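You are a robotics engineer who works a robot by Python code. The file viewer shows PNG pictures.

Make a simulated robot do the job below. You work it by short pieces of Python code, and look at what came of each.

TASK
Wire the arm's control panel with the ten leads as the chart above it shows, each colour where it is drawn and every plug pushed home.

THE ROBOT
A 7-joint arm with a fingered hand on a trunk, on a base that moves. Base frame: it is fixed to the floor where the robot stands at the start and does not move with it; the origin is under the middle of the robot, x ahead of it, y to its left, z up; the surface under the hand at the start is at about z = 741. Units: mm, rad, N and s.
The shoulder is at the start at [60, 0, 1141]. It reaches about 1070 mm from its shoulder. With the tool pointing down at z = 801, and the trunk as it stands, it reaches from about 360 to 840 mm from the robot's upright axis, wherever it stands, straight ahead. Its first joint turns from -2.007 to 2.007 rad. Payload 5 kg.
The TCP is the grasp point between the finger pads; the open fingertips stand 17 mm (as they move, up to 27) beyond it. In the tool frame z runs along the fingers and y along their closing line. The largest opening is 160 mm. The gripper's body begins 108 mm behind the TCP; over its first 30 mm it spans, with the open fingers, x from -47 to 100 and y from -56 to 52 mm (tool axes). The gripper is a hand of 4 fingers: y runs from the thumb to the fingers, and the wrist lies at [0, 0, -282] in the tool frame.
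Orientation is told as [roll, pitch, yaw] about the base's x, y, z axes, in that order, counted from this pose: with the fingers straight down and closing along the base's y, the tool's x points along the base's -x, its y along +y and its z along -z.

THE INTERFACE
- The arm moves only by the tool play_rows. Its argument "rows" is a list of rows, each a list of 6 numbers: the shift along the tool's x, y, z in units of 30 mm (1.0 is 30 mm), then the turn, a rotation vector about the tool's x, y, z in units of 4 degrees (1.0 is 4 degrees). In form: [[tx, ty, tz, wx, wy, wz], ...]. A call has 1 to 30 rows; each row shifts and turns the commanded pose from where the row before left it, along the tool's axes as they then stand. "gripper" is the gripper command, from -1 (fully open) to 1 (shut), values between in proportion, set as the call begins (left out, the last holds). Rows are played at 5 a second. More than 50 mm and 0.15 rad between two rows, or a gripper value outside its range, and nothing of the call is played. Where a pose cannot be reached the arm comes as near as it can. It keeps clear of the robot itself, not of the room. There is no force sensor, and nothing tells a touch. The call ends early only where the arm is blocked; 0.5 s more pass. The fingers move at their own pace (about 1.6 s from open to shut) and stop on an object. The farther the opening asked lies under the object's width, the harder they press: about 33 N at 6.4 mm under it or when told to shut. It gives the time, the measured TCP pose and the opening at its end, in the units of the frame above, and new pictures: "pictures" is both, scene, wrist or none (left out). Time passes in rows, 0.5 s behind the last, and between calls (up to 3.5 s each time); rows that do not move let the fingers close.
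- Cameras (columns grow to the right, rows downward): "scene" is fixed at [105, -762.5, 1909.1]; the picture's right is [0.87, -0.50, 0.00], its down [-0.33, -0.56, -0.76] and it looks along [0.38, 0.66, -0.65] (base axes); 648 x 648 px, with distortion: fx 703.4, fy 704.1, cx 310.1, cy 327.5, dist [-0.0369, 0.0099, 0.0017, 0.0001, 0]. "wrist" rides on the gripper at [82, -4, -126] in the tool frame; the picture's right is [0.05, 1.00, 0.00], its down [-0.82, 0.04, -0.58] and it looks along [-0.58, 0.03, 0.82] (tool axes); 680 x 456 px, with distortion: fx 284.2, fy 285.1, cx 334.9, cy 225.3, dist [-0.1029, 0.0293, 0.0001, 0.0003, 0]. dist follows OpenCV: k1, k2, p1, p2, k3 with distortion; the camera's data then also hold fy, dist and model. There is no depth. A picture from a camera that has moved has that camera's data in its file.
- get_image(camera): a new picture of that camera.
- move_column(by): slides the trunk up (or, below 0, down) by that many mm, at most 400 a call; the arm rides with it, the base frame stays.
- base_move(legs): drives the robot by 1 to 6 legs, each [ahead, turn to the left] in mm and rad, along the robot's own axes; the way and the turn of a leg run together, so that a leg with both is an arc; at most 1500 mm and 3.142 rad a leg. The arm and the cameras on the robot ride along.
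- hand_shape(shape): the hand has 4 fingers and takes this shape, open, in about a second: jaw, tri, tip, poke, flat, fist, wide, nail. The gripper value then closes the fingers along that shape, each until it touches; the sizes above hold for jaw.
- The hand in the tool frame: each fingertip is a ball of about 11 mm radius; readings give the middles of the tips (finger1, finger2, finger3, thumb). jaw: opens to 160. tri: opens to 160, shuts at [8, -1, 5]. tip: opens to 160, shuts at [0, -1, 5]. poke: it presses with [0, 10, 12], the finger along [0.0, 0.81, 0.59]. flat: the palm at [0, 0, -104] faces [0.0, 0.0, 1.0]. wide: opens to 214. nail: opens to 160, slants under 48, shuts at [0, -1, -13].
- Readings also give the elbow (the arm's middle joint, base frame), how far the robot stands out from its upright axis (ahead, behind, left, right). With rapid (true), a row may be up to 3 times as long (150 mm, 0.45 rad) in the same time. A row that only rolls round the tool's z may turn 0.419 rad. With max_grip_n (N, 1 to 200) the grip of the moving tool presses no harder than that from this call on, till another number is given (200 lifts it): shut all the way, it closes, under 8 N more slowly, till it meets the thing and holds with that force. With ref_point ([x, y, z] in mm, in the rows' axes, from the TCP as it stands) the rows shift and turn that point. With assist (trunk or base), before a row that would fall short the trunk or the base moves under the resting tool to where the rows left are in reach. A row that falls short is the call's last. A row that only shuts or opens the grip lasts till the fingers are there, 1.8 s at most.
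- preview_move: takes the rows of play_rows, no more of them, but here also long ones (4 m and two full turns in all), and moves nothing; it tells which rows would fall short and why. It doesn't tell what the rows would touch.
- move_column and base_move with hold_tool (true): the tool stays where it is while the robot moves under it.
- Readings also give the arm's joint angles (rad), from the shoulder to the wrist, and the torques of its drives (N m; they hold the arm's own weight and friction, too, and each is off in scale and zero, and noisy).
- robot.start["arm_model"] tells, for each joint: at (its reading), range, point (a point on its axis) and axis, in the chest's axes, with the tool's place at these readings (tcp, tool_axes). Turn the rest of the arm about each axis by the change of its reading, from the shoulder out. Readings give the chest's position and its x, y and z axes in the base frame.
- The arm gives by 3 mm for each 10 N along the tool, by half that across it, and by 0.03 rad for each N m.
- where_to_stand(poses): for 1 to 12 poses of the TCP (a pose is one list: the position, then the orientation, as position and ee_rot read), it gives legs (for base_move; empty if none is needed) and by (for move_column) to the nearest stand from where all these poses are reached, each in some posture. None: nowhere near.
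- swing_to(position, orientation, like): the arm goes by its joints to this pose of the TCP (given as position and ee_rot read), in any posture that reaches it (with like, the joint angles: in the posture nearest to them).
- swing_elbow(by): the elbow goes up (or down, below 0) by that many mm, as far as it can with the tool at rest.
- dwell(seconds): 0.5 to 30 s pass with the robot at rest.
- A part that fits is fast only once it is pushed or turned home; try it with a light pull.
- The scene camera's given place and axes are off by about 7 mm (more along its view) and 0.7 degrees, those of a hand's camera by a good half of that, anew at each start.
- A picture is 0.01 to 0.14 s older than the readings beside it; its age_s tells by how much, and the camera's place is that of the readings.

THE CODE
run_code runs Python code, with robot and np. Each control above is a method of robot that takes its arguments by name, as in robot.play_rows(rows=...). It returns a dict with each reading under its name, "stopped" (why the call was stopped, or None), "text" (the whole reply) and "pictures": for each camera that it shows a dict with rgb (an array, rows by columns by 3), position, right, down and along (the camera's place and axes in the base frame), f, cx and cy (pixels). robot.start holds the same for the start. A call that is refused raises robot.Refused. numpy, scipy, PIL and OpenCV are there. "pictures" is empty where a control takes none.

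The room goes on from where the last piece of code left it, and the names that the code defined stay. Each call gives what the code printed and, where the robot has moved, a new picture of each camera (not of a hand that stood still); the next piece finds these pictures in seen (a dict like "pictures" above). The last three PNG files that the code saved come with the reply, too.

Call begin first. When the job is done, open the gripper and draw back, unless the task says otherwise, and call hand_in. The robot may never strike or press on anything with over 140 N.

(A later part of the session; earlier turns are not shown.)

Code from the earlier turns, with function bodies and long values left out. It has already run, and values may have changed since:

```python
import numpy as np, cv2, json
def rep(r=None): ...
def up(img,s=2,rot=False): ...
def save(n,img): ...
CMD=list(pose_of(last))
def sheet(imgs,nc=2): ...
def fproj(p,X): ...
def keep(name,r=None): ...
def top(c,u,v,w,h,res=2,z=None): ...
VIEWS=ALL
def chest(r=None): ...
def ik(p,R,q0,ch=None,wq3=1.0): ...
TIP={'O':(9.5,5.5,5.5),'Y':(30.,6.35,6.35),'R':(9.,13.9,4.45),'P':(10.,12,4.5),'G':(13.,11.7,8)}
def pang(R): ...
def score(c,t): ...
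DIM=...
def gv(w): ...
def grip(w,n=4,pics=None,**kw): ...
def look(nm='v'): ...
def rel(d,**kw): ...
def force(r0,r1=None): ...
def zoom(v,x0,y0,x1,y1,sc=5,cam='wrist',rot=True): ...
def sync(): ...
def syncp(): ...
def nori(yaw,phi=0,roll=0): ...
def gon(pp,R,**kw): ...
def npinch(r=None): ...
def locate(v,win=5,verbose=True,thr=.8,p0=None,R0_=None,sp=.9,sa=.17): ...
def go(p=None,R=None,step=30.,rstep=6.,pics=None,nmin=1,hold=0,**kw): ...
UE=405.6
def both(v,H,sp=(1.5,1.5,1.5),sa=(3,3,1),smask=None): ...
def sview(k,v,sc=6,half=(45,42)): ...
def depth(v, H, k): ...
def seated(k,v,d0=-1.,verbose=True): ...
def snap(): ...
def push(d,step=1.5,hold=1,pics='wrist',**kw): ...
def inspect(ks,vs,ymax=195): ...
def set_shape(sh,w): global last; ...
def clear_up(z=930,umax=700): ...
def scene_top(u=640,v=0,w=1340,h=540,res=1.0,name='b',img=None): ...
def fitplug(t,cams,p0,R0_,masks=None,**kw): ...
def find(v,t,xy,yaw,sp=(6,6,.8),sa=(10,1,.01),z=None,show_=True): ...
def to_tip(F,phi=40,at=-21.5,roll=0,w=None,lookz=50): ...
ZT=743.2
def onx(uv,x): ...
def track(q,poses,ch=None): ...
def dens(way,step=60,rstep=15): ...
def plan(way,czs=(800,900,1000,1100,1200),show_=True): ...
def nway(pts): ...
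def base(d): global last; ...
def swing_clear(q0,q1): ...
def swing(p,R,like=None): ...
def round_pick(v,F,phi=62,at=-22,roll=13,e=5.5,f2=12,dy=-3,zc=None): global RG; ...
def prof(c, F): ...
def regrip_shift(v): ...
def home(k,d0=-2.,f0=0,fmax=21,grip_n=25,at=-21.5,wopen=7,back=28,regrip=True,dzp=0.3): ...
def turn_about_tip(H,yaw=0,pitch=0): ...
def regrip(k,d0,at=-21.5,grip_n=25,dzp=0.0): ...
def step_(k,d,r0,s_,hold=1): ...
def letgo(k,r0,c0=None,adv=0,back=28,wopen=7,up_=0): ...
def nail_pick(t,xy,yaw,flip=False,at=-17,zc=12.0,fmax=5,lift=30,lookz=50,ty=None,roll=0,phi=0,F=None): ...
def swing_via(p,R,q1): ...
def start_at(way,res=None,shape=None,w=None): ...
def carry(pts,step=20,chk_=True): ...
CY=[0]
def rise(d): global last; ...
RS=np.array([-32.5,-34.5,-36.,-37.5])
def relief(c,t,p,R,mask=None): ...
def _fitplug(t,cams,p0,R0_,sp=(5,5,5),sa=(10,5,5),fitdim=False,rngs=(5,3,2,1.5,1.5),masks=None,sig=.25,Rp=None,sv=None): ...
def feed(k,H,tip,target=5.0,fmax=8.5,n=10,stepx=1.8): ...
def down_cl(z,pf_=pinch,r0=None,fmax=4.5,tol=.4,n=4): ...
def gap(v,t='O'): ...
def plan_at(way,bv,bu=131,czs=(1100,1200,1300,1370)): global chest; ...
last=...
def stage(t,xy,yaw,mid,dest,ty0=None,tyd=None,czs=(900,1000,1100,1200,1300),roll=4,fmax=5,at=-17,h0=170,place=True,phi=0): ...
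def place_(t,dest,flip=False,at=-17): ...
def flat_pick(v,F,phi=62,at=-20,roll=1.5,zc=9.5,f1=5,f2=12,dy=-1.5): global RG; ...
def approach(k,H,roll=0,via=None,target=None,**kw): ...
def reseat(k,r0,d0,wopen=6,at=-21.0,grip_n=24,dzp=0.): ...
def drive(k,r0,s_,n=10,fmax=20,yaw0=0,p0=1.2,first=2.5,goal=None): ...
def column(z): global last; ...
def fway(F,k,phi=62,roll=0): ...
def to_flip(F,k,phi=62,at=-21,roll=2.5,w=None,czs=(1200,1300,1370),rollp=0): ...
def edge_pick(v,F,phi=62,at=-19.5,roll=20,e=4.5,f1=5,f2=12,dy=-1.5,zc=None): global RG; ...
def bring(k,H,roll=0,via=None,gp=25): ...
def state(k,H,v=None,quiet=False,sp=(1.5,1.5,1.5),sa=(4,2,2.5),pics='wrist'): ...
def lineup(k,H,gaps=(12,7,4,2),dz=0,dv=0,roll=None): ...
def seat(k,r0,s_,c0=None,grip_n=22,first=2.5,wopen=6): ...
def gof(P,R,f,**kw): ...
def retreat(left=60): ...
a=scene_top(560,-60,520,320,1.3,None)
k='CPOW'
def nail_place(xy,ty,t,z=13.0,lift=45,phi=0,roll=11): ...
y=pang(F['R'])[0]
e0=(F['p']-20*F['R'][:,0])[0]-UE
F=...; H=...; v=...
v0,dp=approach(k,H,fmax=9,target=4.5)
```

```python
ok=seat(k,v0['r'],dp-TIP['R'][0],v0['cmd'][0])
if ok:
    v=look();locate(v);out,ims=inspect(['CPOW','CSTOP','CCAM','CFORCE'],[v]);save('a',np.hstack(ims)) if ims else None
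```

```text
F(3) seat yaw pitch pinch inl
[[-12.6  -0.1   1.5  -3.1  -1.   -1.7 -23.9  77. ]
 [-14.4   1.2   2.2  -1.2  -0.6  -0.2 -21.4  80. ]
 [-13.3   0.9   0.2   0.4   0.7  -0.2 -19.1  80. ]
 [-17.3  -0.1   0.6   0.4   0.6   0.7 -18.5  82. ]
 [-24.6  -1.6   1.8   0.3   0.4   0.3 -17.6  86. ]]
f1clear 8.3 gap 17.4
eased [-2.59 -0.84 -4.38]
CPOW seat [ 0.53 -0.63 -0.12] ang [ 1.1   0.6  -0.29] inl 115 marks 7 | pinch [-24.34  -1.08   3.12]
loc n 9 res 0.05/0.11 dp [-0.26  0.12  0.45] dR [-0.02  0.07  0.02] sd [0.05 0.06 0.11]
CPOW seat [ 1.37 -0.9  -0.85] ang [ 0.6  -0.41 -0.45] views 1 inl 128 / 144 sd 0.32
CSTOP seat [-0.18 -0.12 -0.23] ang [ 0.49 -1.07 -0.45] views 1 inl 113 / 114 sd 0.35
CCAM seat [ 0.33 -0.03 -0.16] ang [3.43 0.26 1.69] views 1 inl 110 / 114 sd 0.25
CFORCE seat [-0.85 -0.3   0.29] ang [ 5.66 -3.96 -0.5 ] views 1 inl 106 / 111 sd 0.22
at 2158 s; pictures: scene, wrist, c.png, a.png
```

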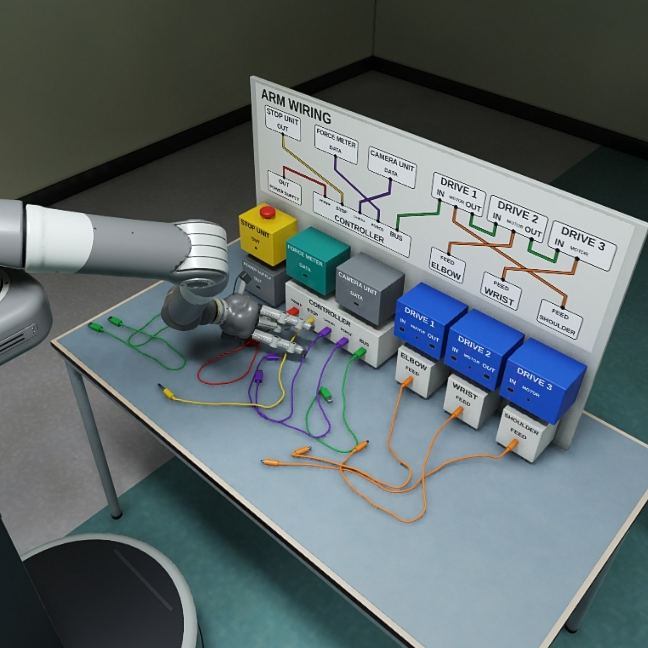

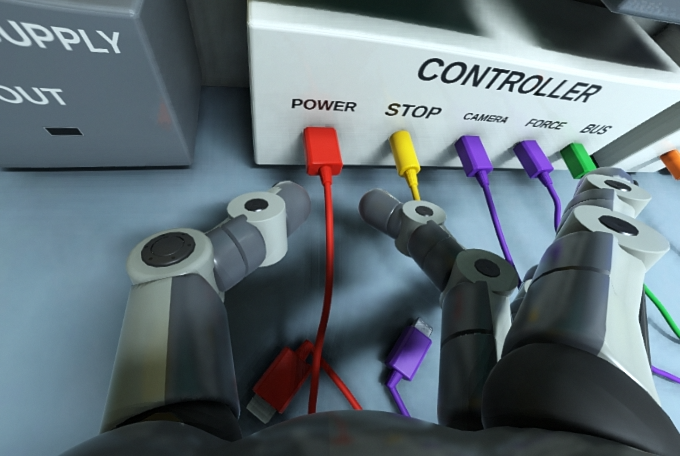

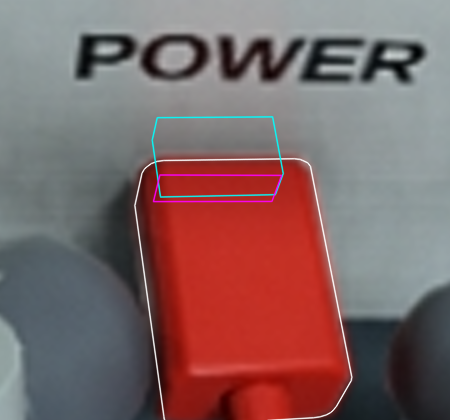

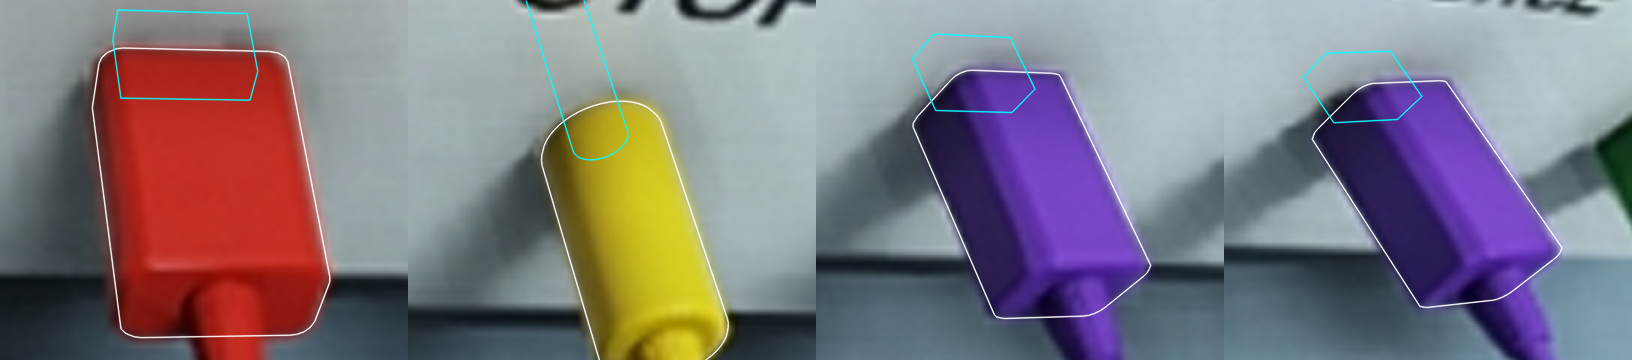

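```python
retreat(80);v=look()
save('a',top(v['cam'],720,240,320,300,3));scene_top(640,200,760,540,1.2,'c');
```

```text
at 2163 s; pictures: scene, wrist, a.png, c.png
```

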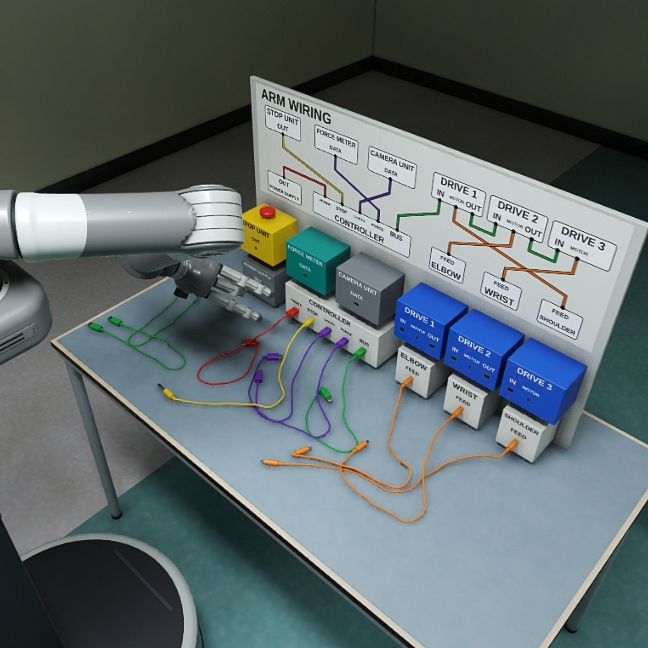

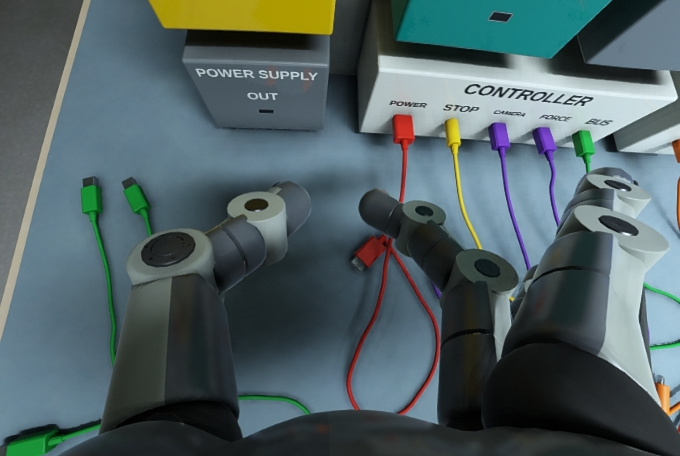

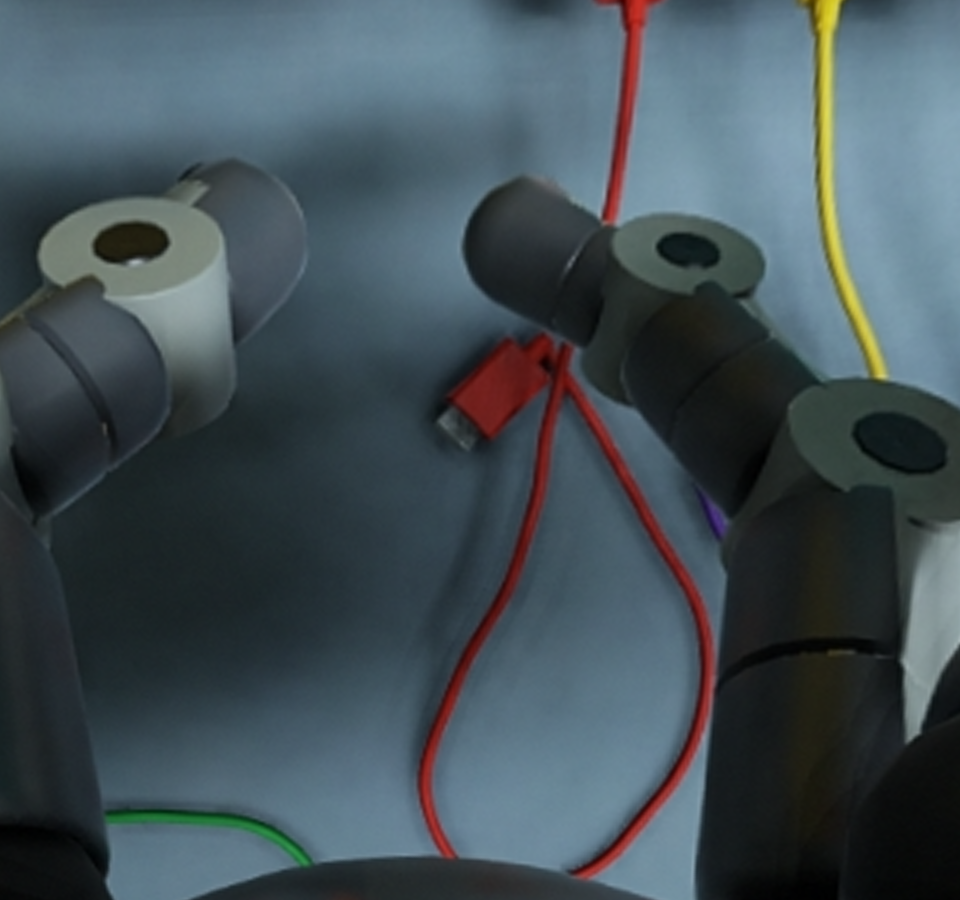

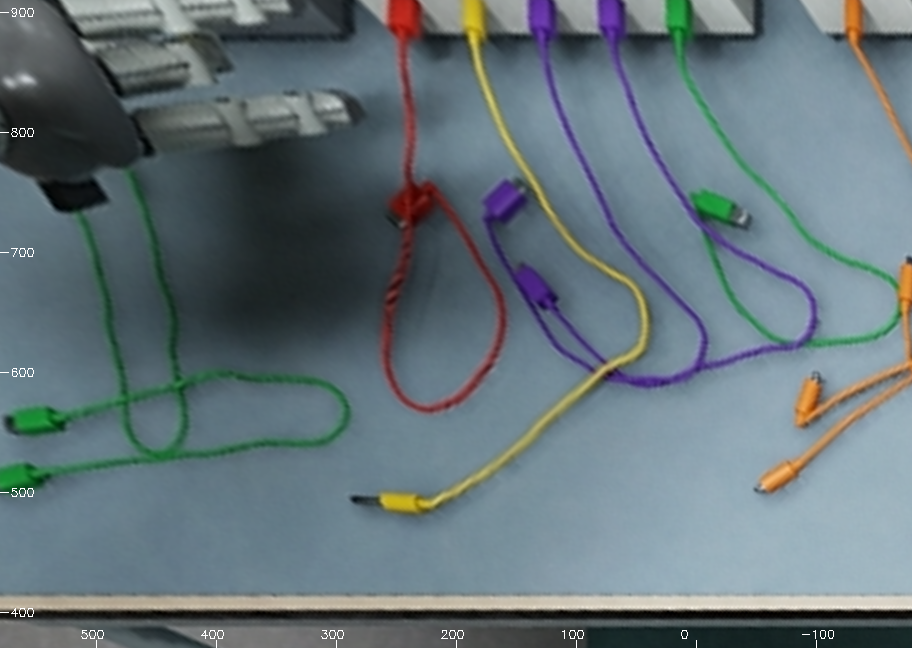

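```python
F=stage('R',(730,247),135,[(725,250,70,135),(660,300,120,125),(560,350,110,112)],(500,380,106),czs=(900,1000,1100),roll=4,fmax=7,at=-15,place=False)
v=look();scene_top(640,300,560,540,1.3,'c');
```

```text
plan cz 900 margin -0.02 q6min 0.98 [-0.08  0.42 -0.    1.39 -2.67 -1.59 -0.25] [-0.48  0.13  0.    2.17 -2.88 -0.98  0.45]
plan cz 900 margin -0.07 q6min 0.98 [-0.08  0.42 -0.    1.39 -0.47  1.59  1.95] [-0.48  0.13  0.    2.17 -0.26  0.98  3.07]
Traceback (most recent call last):
  File "code171", line 1, in <module>
    F=stage('R',(730,247),135,[(725,250,70,135),(660,300,120,125),(560,350,110,112)],(500,380,106),czs=(900,1000,1100),roll=4,fmax=7,at=-15,place=False)
  File "code131", line 5, in stage
    start_at(way,res,'nail',DIM[t][1]+12)
    ~~~~~~~~^^^^^^^^^^^^^^^^^^^^^^^^^^^^^
  File "code111", line 23, in start_at
    if not res or res[0][3]<.03: raise RuntimeError('no plan')
                                 ^^^^^^^^^^^^^^^^^^^^^^^^^^^^^
RuntimeError: no plan
at 2163 s; pictures: none, as the robot has not moved
```

```python
F=stage('R',(730,247),135,[(725,250,70,315),(660,300,120,305),(560,350,110,292)],(500,380,286),ty0=315,czs=(900,1000,1100),roll=3,fmax=7,at=-14,place=False)
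v=look();scene_top(640,300,560,540,1.3,'c');
```

```text
plan cz 900 margin 0.40 q6min 0.98 [-0.08  0.43 -0.    1.38 -0.47  1.59 -1.18] [-0.47  0.14  0.    2.17 -0.26  0.98 -0.07]
plan cz 1000 margin 0.33 q6min 0.67 [-0.08  0.49 -0.    1.54 -0.37  1.31 -1.08] [-0.47  0.33  0.    2.23 -0.17  0.67  0.02]
Traceback (most recent call last):
  File "code172", line 1, in <module>
    F=stage('R',(730,247),135,[(725,250,70,315),(660,300,120,305),(560,350,110,292)],(500,380,286),ty0=315,czs=(900,1000,1100),roll=3,fmax=7,at=-14,place=False)
  File "code131", line 5, in stage
    start_at(way,res,'nail',DIM[t][1]+12)
    ~~~~~~~~^^^^^^^^^^^^^^^^^^^^^^^^^^^^^
  File "code111", line 28, in start_at
    swing_via(way[0][0],way[0][1],r[2]);print('swing',last['joint angles'],*err())
    ~~~~~~~~~^^^^^^^^^^^^^^^^^^^^^^^^^^
  File "code111", line 16, in swing_via
    if best is None: raise RuntimeError('no via')
                     ^^^^^^^^^^^^^^^^^^^^^^^^^^^^
RuntimeError: no via
at 2175 s; pictures: scene, wrist
```

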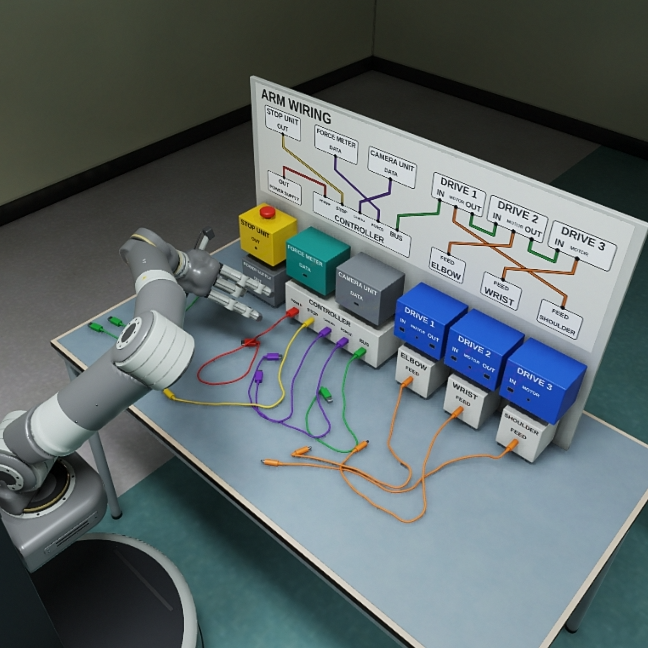

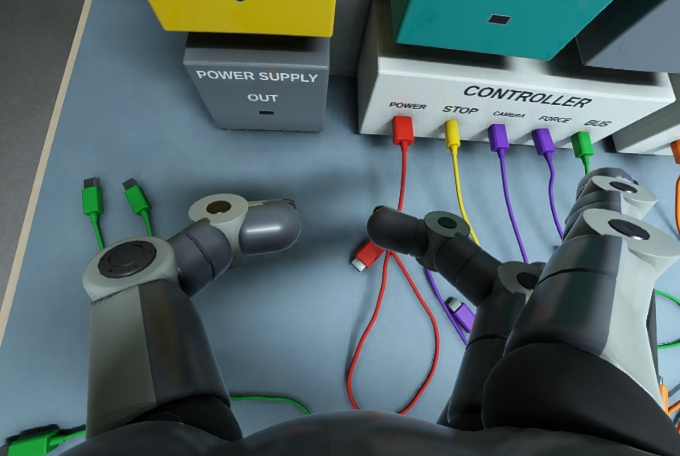

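```python
rep();q0=np.array(last['joint angles']);print(last['elbow'],chest()[0],swing_clear(q0,q0))
qt=np.array([-0.08,0.3,0,1.45,-0.47,1.59,-1.18]);print(swing_clear(q0,qt),swing_clear(qt,qt))
for dz in (100,200):
    for du in (0,-80):
        p=CMD[0]+[du,0,dz];q=ik(p,CMD[1],q0);print(dz,du,q if q is None or not isinstance(q,tuple) else q[0])
```

```text
t=2174 p [741.11 285.39 900.8 ] yaw 177.6 tilt -48.3 roll 2.2 open 31.9 stop None q [1.005, 0.834, 1.724, 2.115, 1.763, -1.279, 0.215]
[310.0, 67.3, 1158.5] [ 74.49 195.99 896.7 ] (np.float64(89.04350161554112), np.float64(110.21402347935737))
(np.float64(-69.6264590164559), np.float64(36.48798250851803)) (np.float64(51.22546186214845), np.float64(177.4779761633239))
100 0 [ 1.3   0.3   1.78  1.95  2.27 -0.81 -0.3 ]
100 -80 [ 1.24  0.78  2.12  2.14  2.09 -1.45  0.15]
200 0 [ 1.3   0.37  1.9   1.73  2.45 -1.1  -0.4 ]
200 -80 [ 1.24  0.73  2.23  1.91  2.29 -1.59  0.01]
at 2175 s; pictures: none, as the robot has not moved
```

```python
def start_at(way,res=None,shape=None,w=None):
    global last
    res=res or plan(way)
    if not res or res[0][3]<.03: raise RuntimeError('no plan')
    r=res[0];cz=last['chest position'][2]
    if CMD[0][2]<900: rel([0,0,900-CMD[0][2]])
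    if shape: set_shape(shape,w)
    if r[1]>cz+30: column(r[1])
    elif cz<r[1]+150 and cz<1200: last=robot.move_column(by=float(min(1375,r[1]+150)-cz));sync()
    dz=last['chest position'][2]-r[1]
    swing_via(way[0][0]+[0,0,dz],way[0][1],r[2])
    while abs(dz)>3:
        last=robot.move_column(by=float(-min(dz,390)));sync();dz=last['chest position'][2]-r[1]
        if abs(dz)<12: break
    go(way[0][0],way[0][1]);print('swing',last['joint angles'],'chest',last['chest position'][2])
rise(100)
F=stage('R',(730,247),135,[(725,250,70,315),(660,300,120,305),(560,350,110,292)],(500,380,286),ty0=315,czs=(900,),roll=3,fmax=7,at=-14,place=False)
v=look();scene_top(640,300,560,540,1.3,'c');
```

```text
chest z 996.0 pinch h 265 31.9 None
plan cz 900 margin 0.40 q6min 0.98 [-0.08  0.43 -0.    1.38 -0.47  1.59 -1.18] [-0.48  0.14  0.    2.17 -0.26  0.98 -0.07]
plan cz 900 margin -0.59 q6min 0.98 [-0.08  0.43 -0.    1.38 -2.67 -1.59  2.9 ] [-0.48  0.14  0.    2.17 -2.88 -0.98  3.59]
via 1 [ 69.13 177.6 ]
swing [-0.072, 0.429, 0.012, 1.386, -0.475, 1.581, -1.176] chest 903.3
R p [730.08 244.46 748.34] ang [134.84   0.48   0.  ] dim [27.9 19.8 11.2  2.3] n 108 107 mad 0.20 sd [0.18 0.17 0.46 0.22 0.87 0.01]
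down 14.1 [-0.43 -0.78  3.61] tips [23.44 13.97 21.24 14.51]
shut 13.4
up 11.1
margin 0.40 q6 0.97
carried [-0.379, 0.136, 0.105, 2.178, -0.274, 0.963, -0.045] 0.0
Traceback (most recent call last):
  File "code174", line 17, in <module>
    F=stage('R',(730,247),135,[(725,250,70,315),(660,300,120,305),(560,350,110,292)],(500,380,286),ty0=315,czs=(900,),roll=3,fmax=7,at=-14,place=False)
  File "code131", line 8, in stage
    carry([None]+pts[2:],step=16)
    ~~~~~^^^^^^^^^^^^^^^^^^^^^^^^
  File "code113", line 11, in carry
    if last['opening']<2: raise RuntimeError('empty')
                          ^^^^^^^^^^^^^^^^^^^^^^^^^^^
RuntimeError: empty
at 2204 s; pictures: scene, wrist, a.png
```

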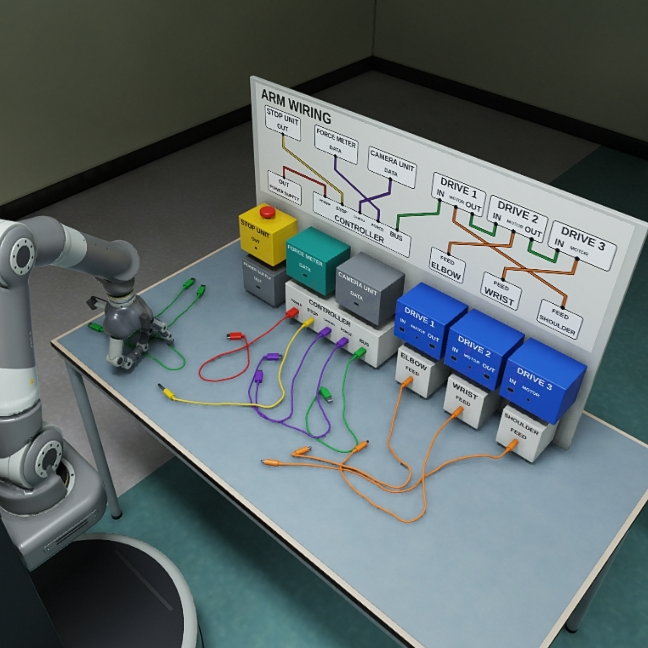

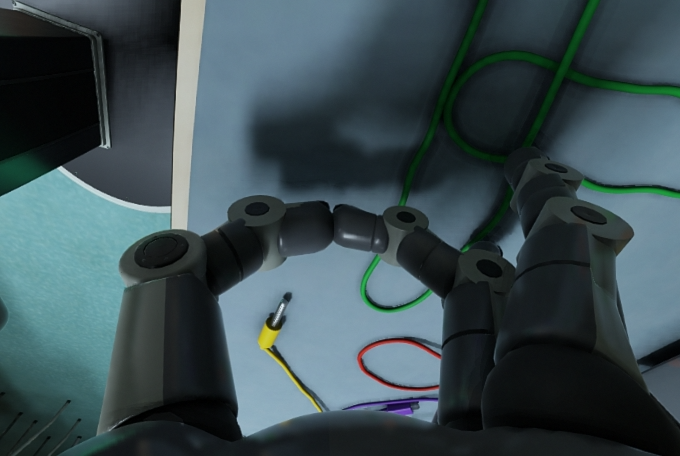

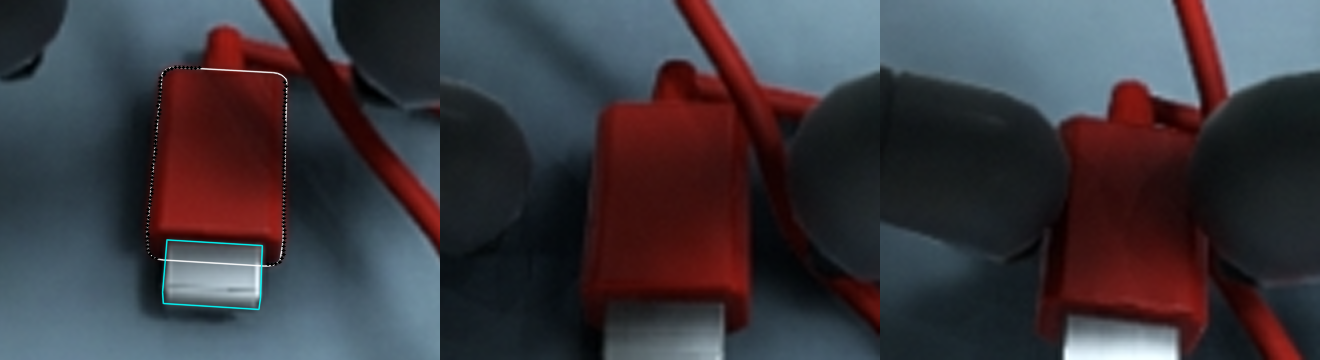

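```python
sync();rel([0,0,60],step=15,gripper=gv(32),max_grip_n=200);a=scene_top(700,280,300,300,2.5,None)
gon([700,280,ZT+90],nori(300),step=20,hold=2,pics='both');v=keep('v')
save('a',np.hstack([a,top(v['cam'],700,280,300,300,2.5)]))
```

```text
at 2208 s; pictures: scene, wrist, a.png
```

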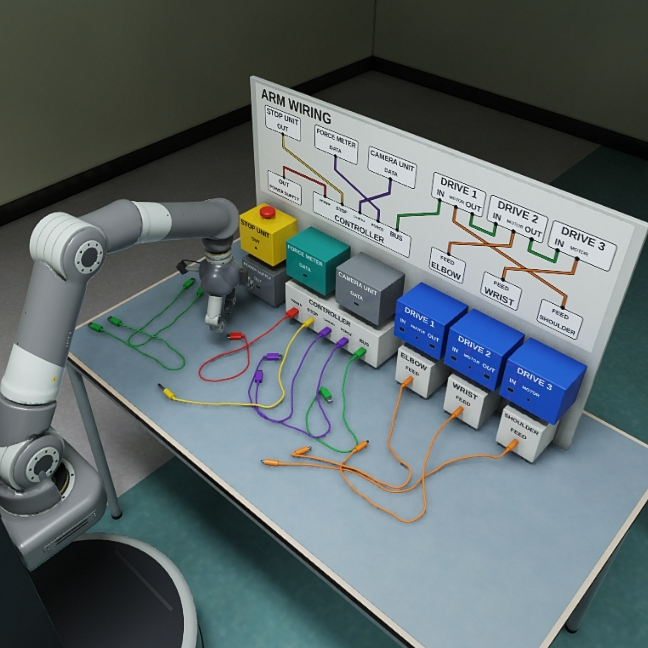

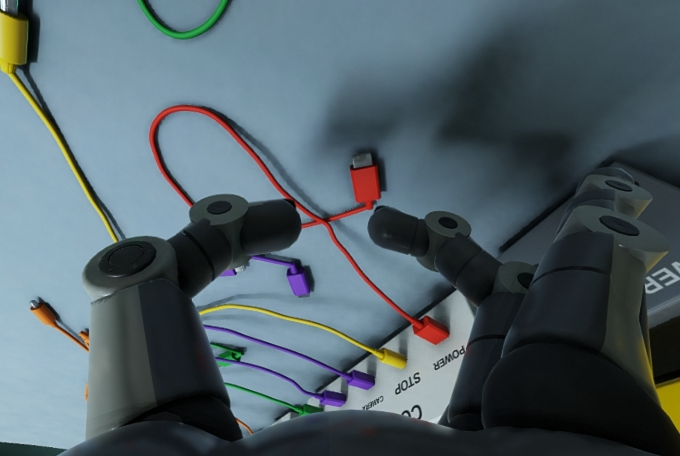

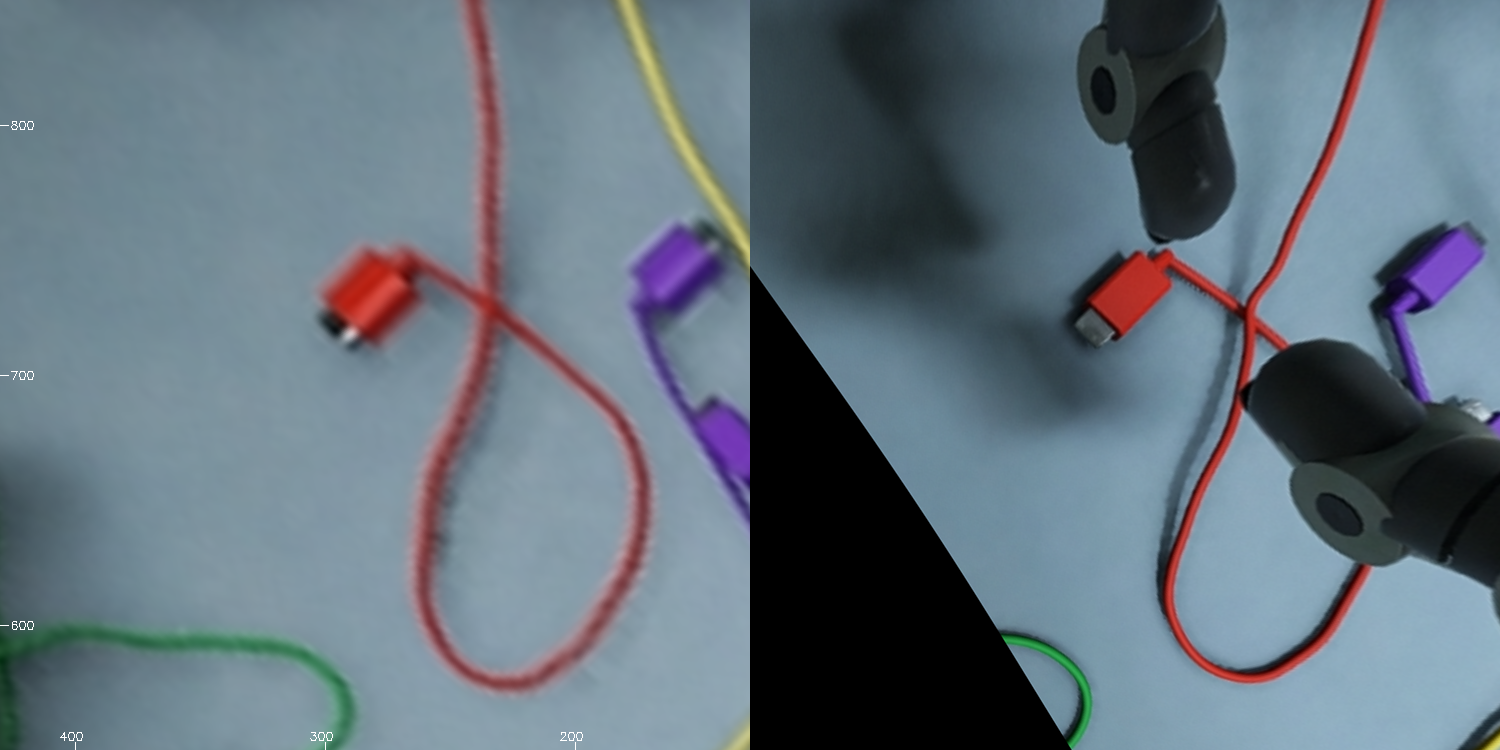

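```python
F=nail_pick('R',(721,290),140,flip=True,roll=3,fmax=7,at=-15);CY[0]=pang(F['R'])[0]+180
carry([None,(700,320,70,315),(620,350,100,300)],step=14)
v=look();a=scene_top(650,300,400,460,1.4,None)
carry([None,(520,380,80,290)],step=12)
v=look();b=scene_top(650,300,400,460,1.4,None);save('c',np.hstack([a,b]))
```

```text
R p [721.96 289.15 748.58] ang [134.91   0.47   0.  ] dim [27.9 19.8 11.2  2.3] n 118 118 mad 0.18 sd [0.18 0.15 0.45 0.21 0.86 0.01]
down 10.2 [0.54 0.16 0.15] tips [19.    9.53 18.59  9.53]
shut 13.0
up 13.0
margin 0.59 q6 1.26
carried [-0.276, 0.281, 0.047, 1.78, -0.367, 1.278, -0.565] 12.9
margin 0.42 q6 1.13
carried [-0.374, 0.105, 0.084, 2.065, -0.314, 1.134, -0.204] 12.9
at 2223 s; pictures: scene, wrist, a.png, c.png
```

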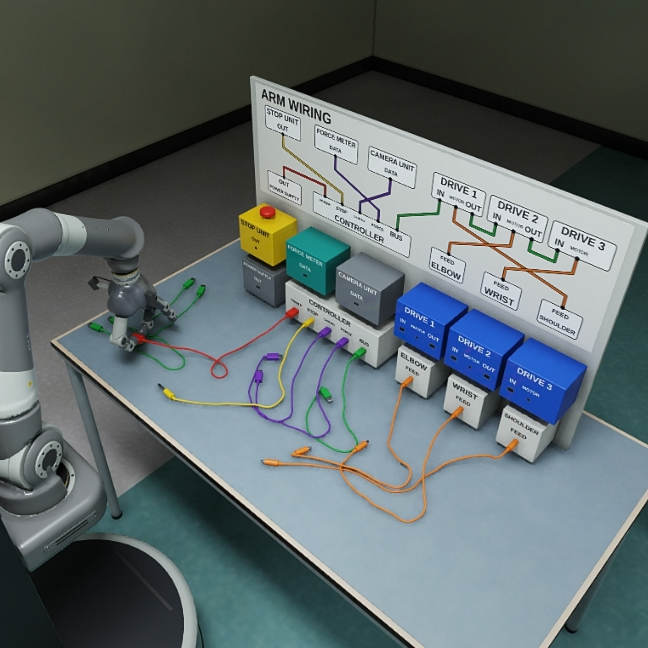

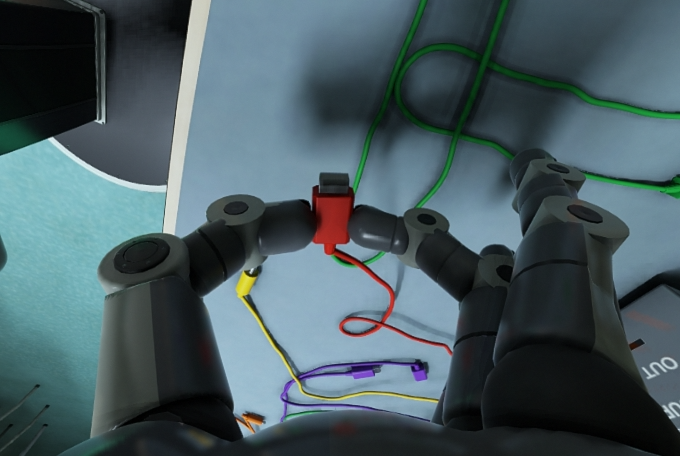

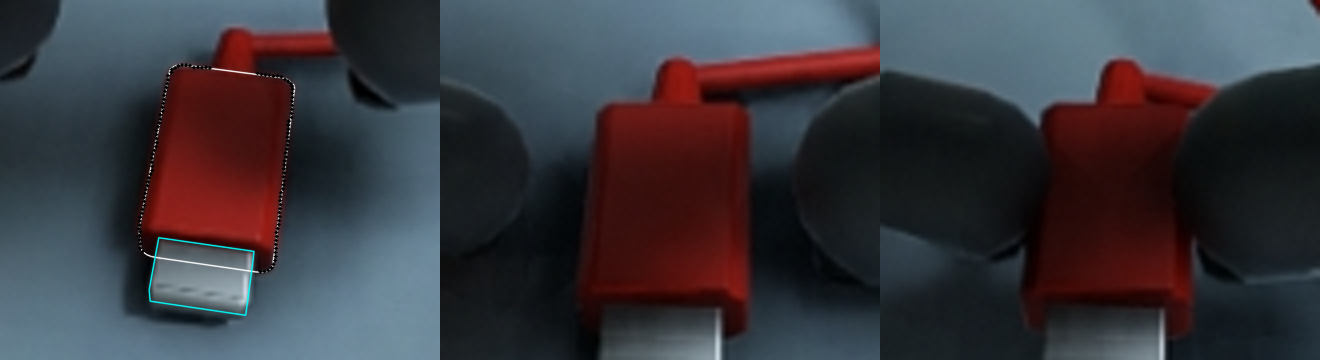

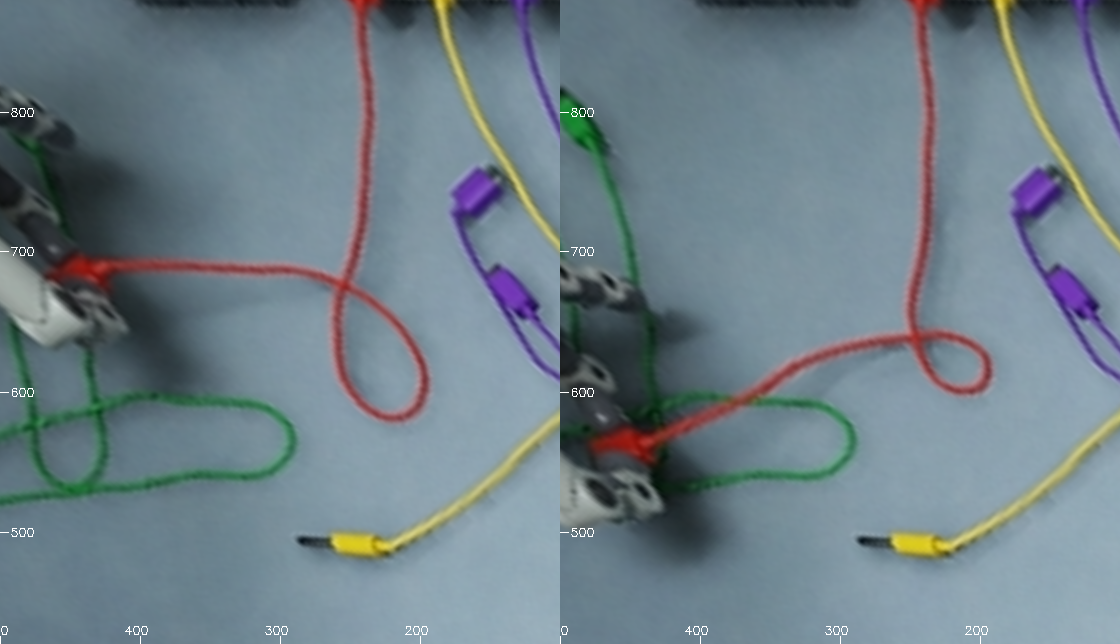

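```python
r0=last
carry([None,(470,380,170,286)],step=8);v=look();a=up(v['scene']['rgb'][260:420,60:320],2);print(force(r0))
carry([None,(425,385,130,284)],step=6);v=look();b=up(v['scene']['rgb'][260:420,60:320],2);print(force(r0));save('c',np.hstack([a,b]))
```

```text
margin 0.22 q6 1.13
carried [-0.393, -0.094, 0.108, 2.042, -0.382, 1.412, -0.202] 12.9
[-4.76 -2.98  5.75]
margin 0.16 q6 1.28
carried [-0.417, -0.152, 0.15, 2.203, -0.323, 1.283, -0.066] 12.7
[-5.97 -4.32 10.52]
at 2231 s; pictures: scene, wrist, c.png
```

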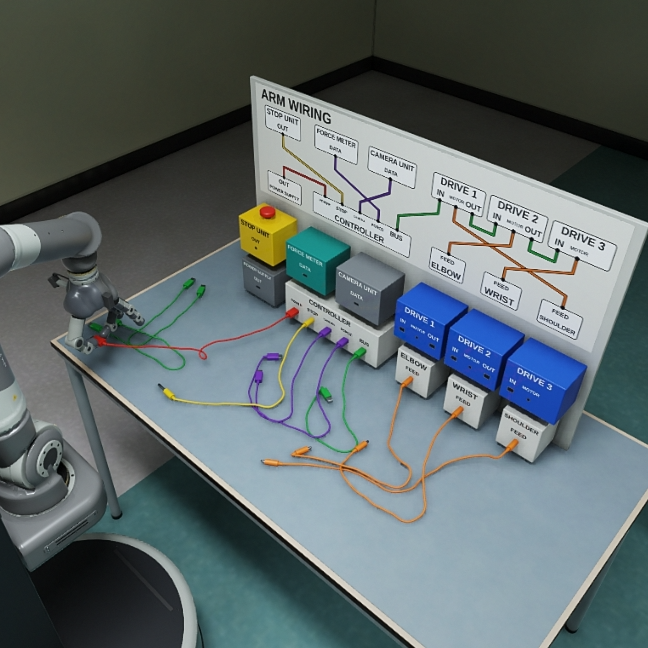

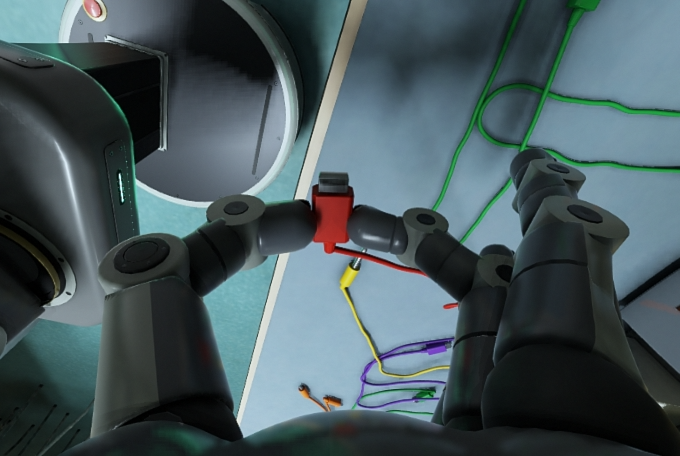

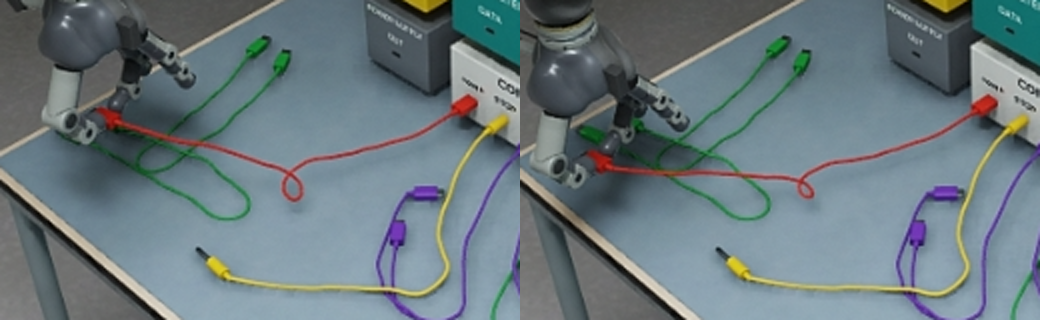

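```python
ims=[];r0=last
for i in range(4):
    push([-7,4,2],step=4,hold=1,pics='both');v=VIEWS[-1];ims.append(up(v['scene']['rgb'][300:390,150:300],3));print(force(r0),last['opening'])
    if last['opening']<11.3: break
save('c',sheet(ims));print(npinch())
```

```text
[-0.54 -0.77  0.84] 12.6
[-0.59 -1.09  1.83] 12.6
[-0.97 -0.62  1.24] 12.6
[-1.37 -1.2   1.79] 12.6
[397.28 401.88 882.5 ]
at 2235 s; pictures: scene, wrist, c.png
```

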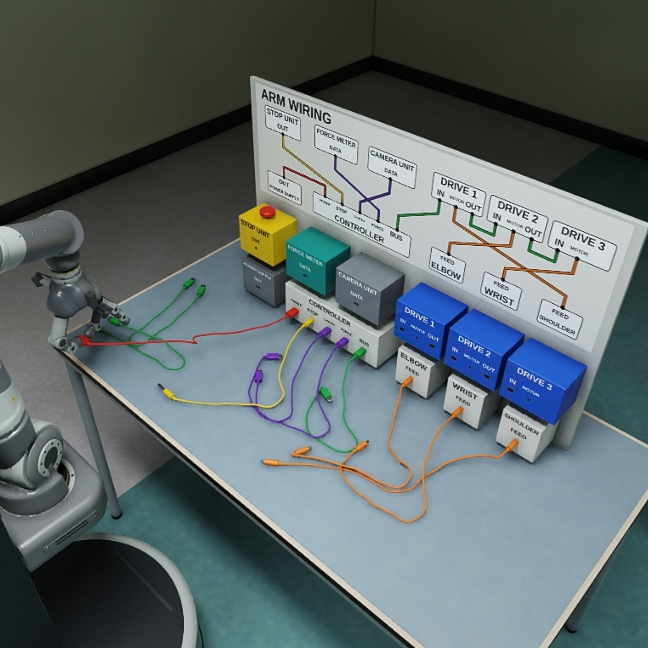

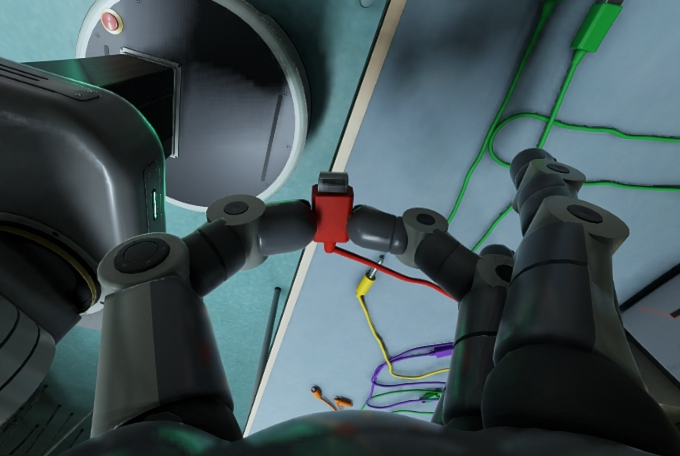

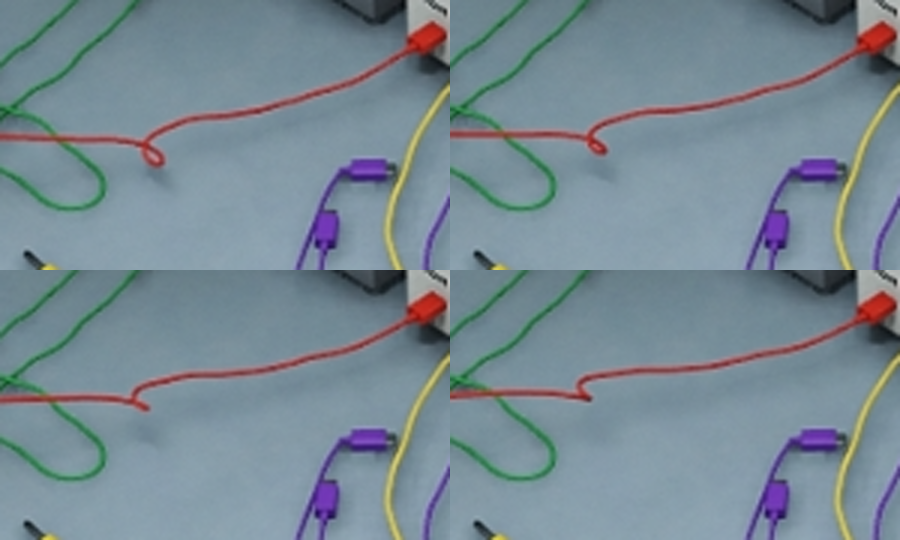

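```python
k='PS'
push([-12,8,3],step=3,hold=3,pics='both');a=up(VIEWS[-1]['scene']['rgb'][300:390,150:300],3);print(last['opening']);syncp()
carry([None,(412,400,70,284),(417,375,32,283)],step=8)
F=place_('R',(417,368,283),flip=True,at=-15)
save('c',np.hstack([a,up(VIEWS[-1]['scene']['rgb'][300:390,150:300],3)]))
```

```text
12.6
margin 0.11 q6 0.93
carried [-0.398, -0.035, 0.166, 2.374, -0.237, 0.935, 0.073] 12.5
R p [413.45 376.06 747.38] ang [93.    0.02 -0.  ] dim [27.9 19.8 11.2  2.3] n 96 89 mad 0.22 sd [0.16 0.32 0.54 0.43 0.92 0.01]
e0 8.9
at 2248 s; pictures: scene, wrist, b.png, c.png
```

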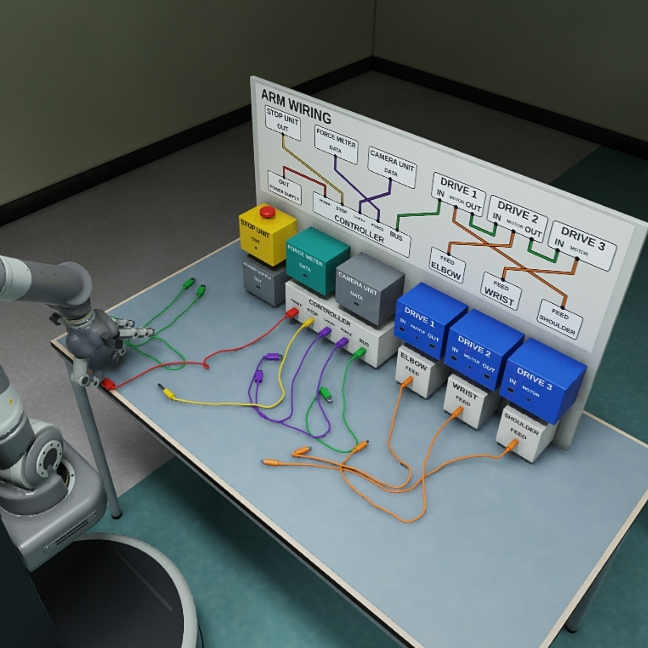

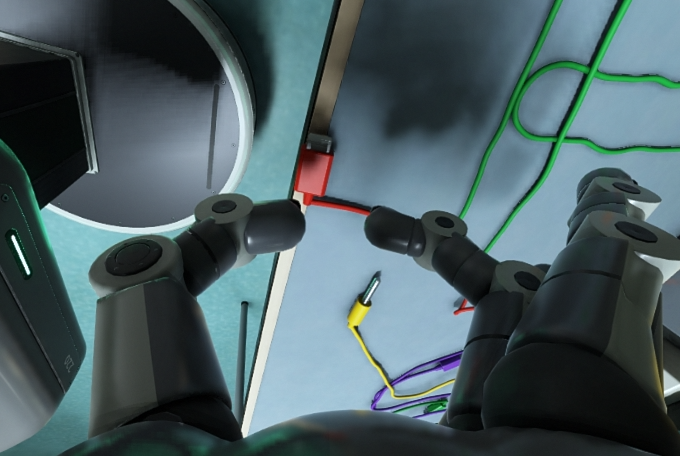

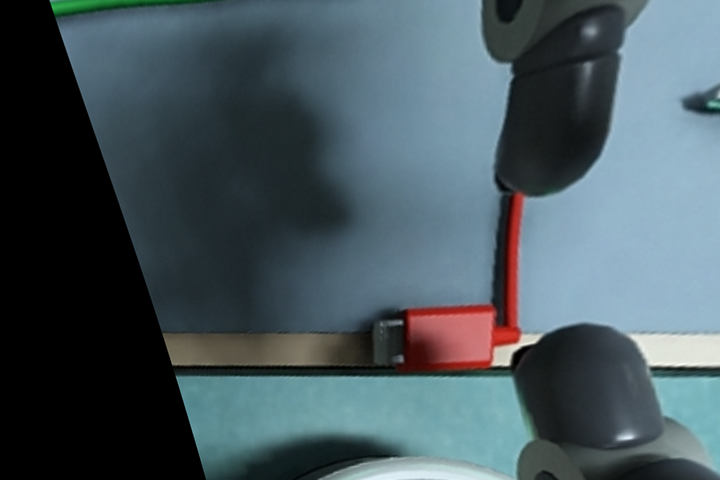

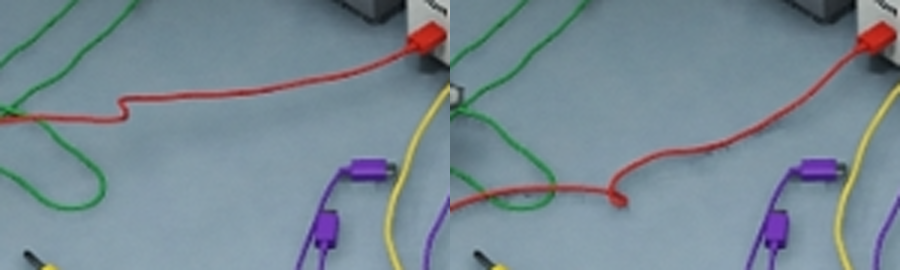

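```python
RS_LONG=np.array([-32.5,-34.5,-36.,-37.5]);RS_SHORT=np.array([-30.8,-31.5,-32.2,-33.])
def relief(c,t,p,R,mask=None):
    S=score(c,t);out=[];short=RS[-1]>-35
    A=fproj(c,p+np.outer(RS,R[:,0]));a=A[0]-fproj(c,p+(RS[0]-5)*R[:,0])
    if np.linalg.norm(a)<2.5: return out
    a/=np.linalg.norm(a);n=np.array([-a[1],a[0]])
    for i,(s,q) in enumerate(zip(RS,A)):
        if not(20<q[0]<S.shape[1]-20 and 20<q[1]<S.shape[0]-20): continue
        ppm=np.linalg.norm(fproj(c,p+s*R[:,0]+R[:,1])-q);ppm=max(ppm,np.linalg.norm(fproj(c,p+s*R[:,0]+R[:,2])-q))
        ds=np.arange(-8*ppm,8*ppm,.25);XY=(q+ds[:,None]*n).astype(np.float32)
        f=cv2.remap(S,XY[None,:,0],XY[None,:,1],cv2.INTER_LINEAR,borderMode=cv2.BORDER_REPLICATE)[0]
        mid=np.abs(ds)<3*ppm;j=np.argmax(np.where(mid,f,-1e9));pk=f[j]
        if pk<25: continue
        th=max(np.percentile(f,15),0)*.6+.4*pk if np.percentile(f,15)>0 else .4*pk+.6*max(np.percentile(f,25),-15)
        l=j;r=j
        while l>0 and f[l-1]>th: l-=1
        while r<len(f)-1 and f[r+1]>th: r+=1
        w=(ds[r]-ds[l])/ppm
        if l==0 or r==len(f)-1 or not ((4.8<w<7.8) if short else (3.2<w<9.5)): continue
        if mask is not None and any(mask[int(round(XY[e,1])),int(round(XY[e,0]))] for e in (l,r)): continue
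        out.append((s,q+n*(ds[l]+ds[r])/2,n,w))
    return out
RS=RS_SHORT
v,F=to_flip(F,k,roll=-8,rollp=-15)
H=edge_pick(v,F,roll=18,e=5,at=-18.5);print(H['nrel'],H['relw'])
```

```text
plan cz 1370 margin 0.39 q6min 1.09 [ 0.35  1.4   0.    2.17 -1.21 -1.26  1.12] [-0.41  1.67  0.    1.24  0.98 -1.09  1.38]
plan cz 1300 margin 0.23 q6min 1.11 [ 0.35  1.21  0.    2.33 -1.23 -1.26  1.16] [-0.41  1.48  0.    1.45  0.97 -1.11  1.4 ]
Traceback (most recent call last):
  File "code146", line 3, in to_flip
    start_at(way,res,'tip',w or DIM[F['t']][1]+18)
    ~~~~~~~~^^^^^^^^^^^^^^^^^^^^^^^^^^^^^^^^^^^^^^
  File "code174", line 6, in start_at
    if CMD[0][2]<900: rel([0,0,900-CMD[0][2]])
                      ~~~^^^^^^^^^^^^^^^^^^^^^
  File "code20", line 2, in rel
    def rel(d,**kw): return go(CMD[0]+np.array(d,float),**kw)
                            ~~^^^^^^^^^^^^^^^^^^^^^^^^^^^^^^^
  File "code40", line 9, in go
    sync();raise RuntimeError('move fell short %s %s %s | %s'%(e[0],e[1],r['joint angles'],r['text'][:200]))
           ^^^^^^^^^^^^^^^^^^^^^^^^^^^^^^^^^^^^^^^^^^^^^^^^^^^^^^^^^^^^^^^^^^^^^^^^^^^^^^^^^^^^^^^^^^^^^^^^^
RuntimeError: move fell short [  0.58   0.56 -52.6 ] [ 0.21  0.11 -0.16] [-0.668, -0.305, -0.051, 2.389, -0.384, 1.031, 0.173] | clock: 2249.3
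position: [298.3, 473.1, 847.4]
ee_rot: [0.191, 0.004, -1.057]
opening: 29.8
shape: nail
fingertips: [[29.9, 124.8, -15.9], [0.1, 24.7, -12.1], [-30.5, 124.6, -14.9], [-0.1, -27.4, -13.9
at 2249 s; pictures: scene, wrist
```

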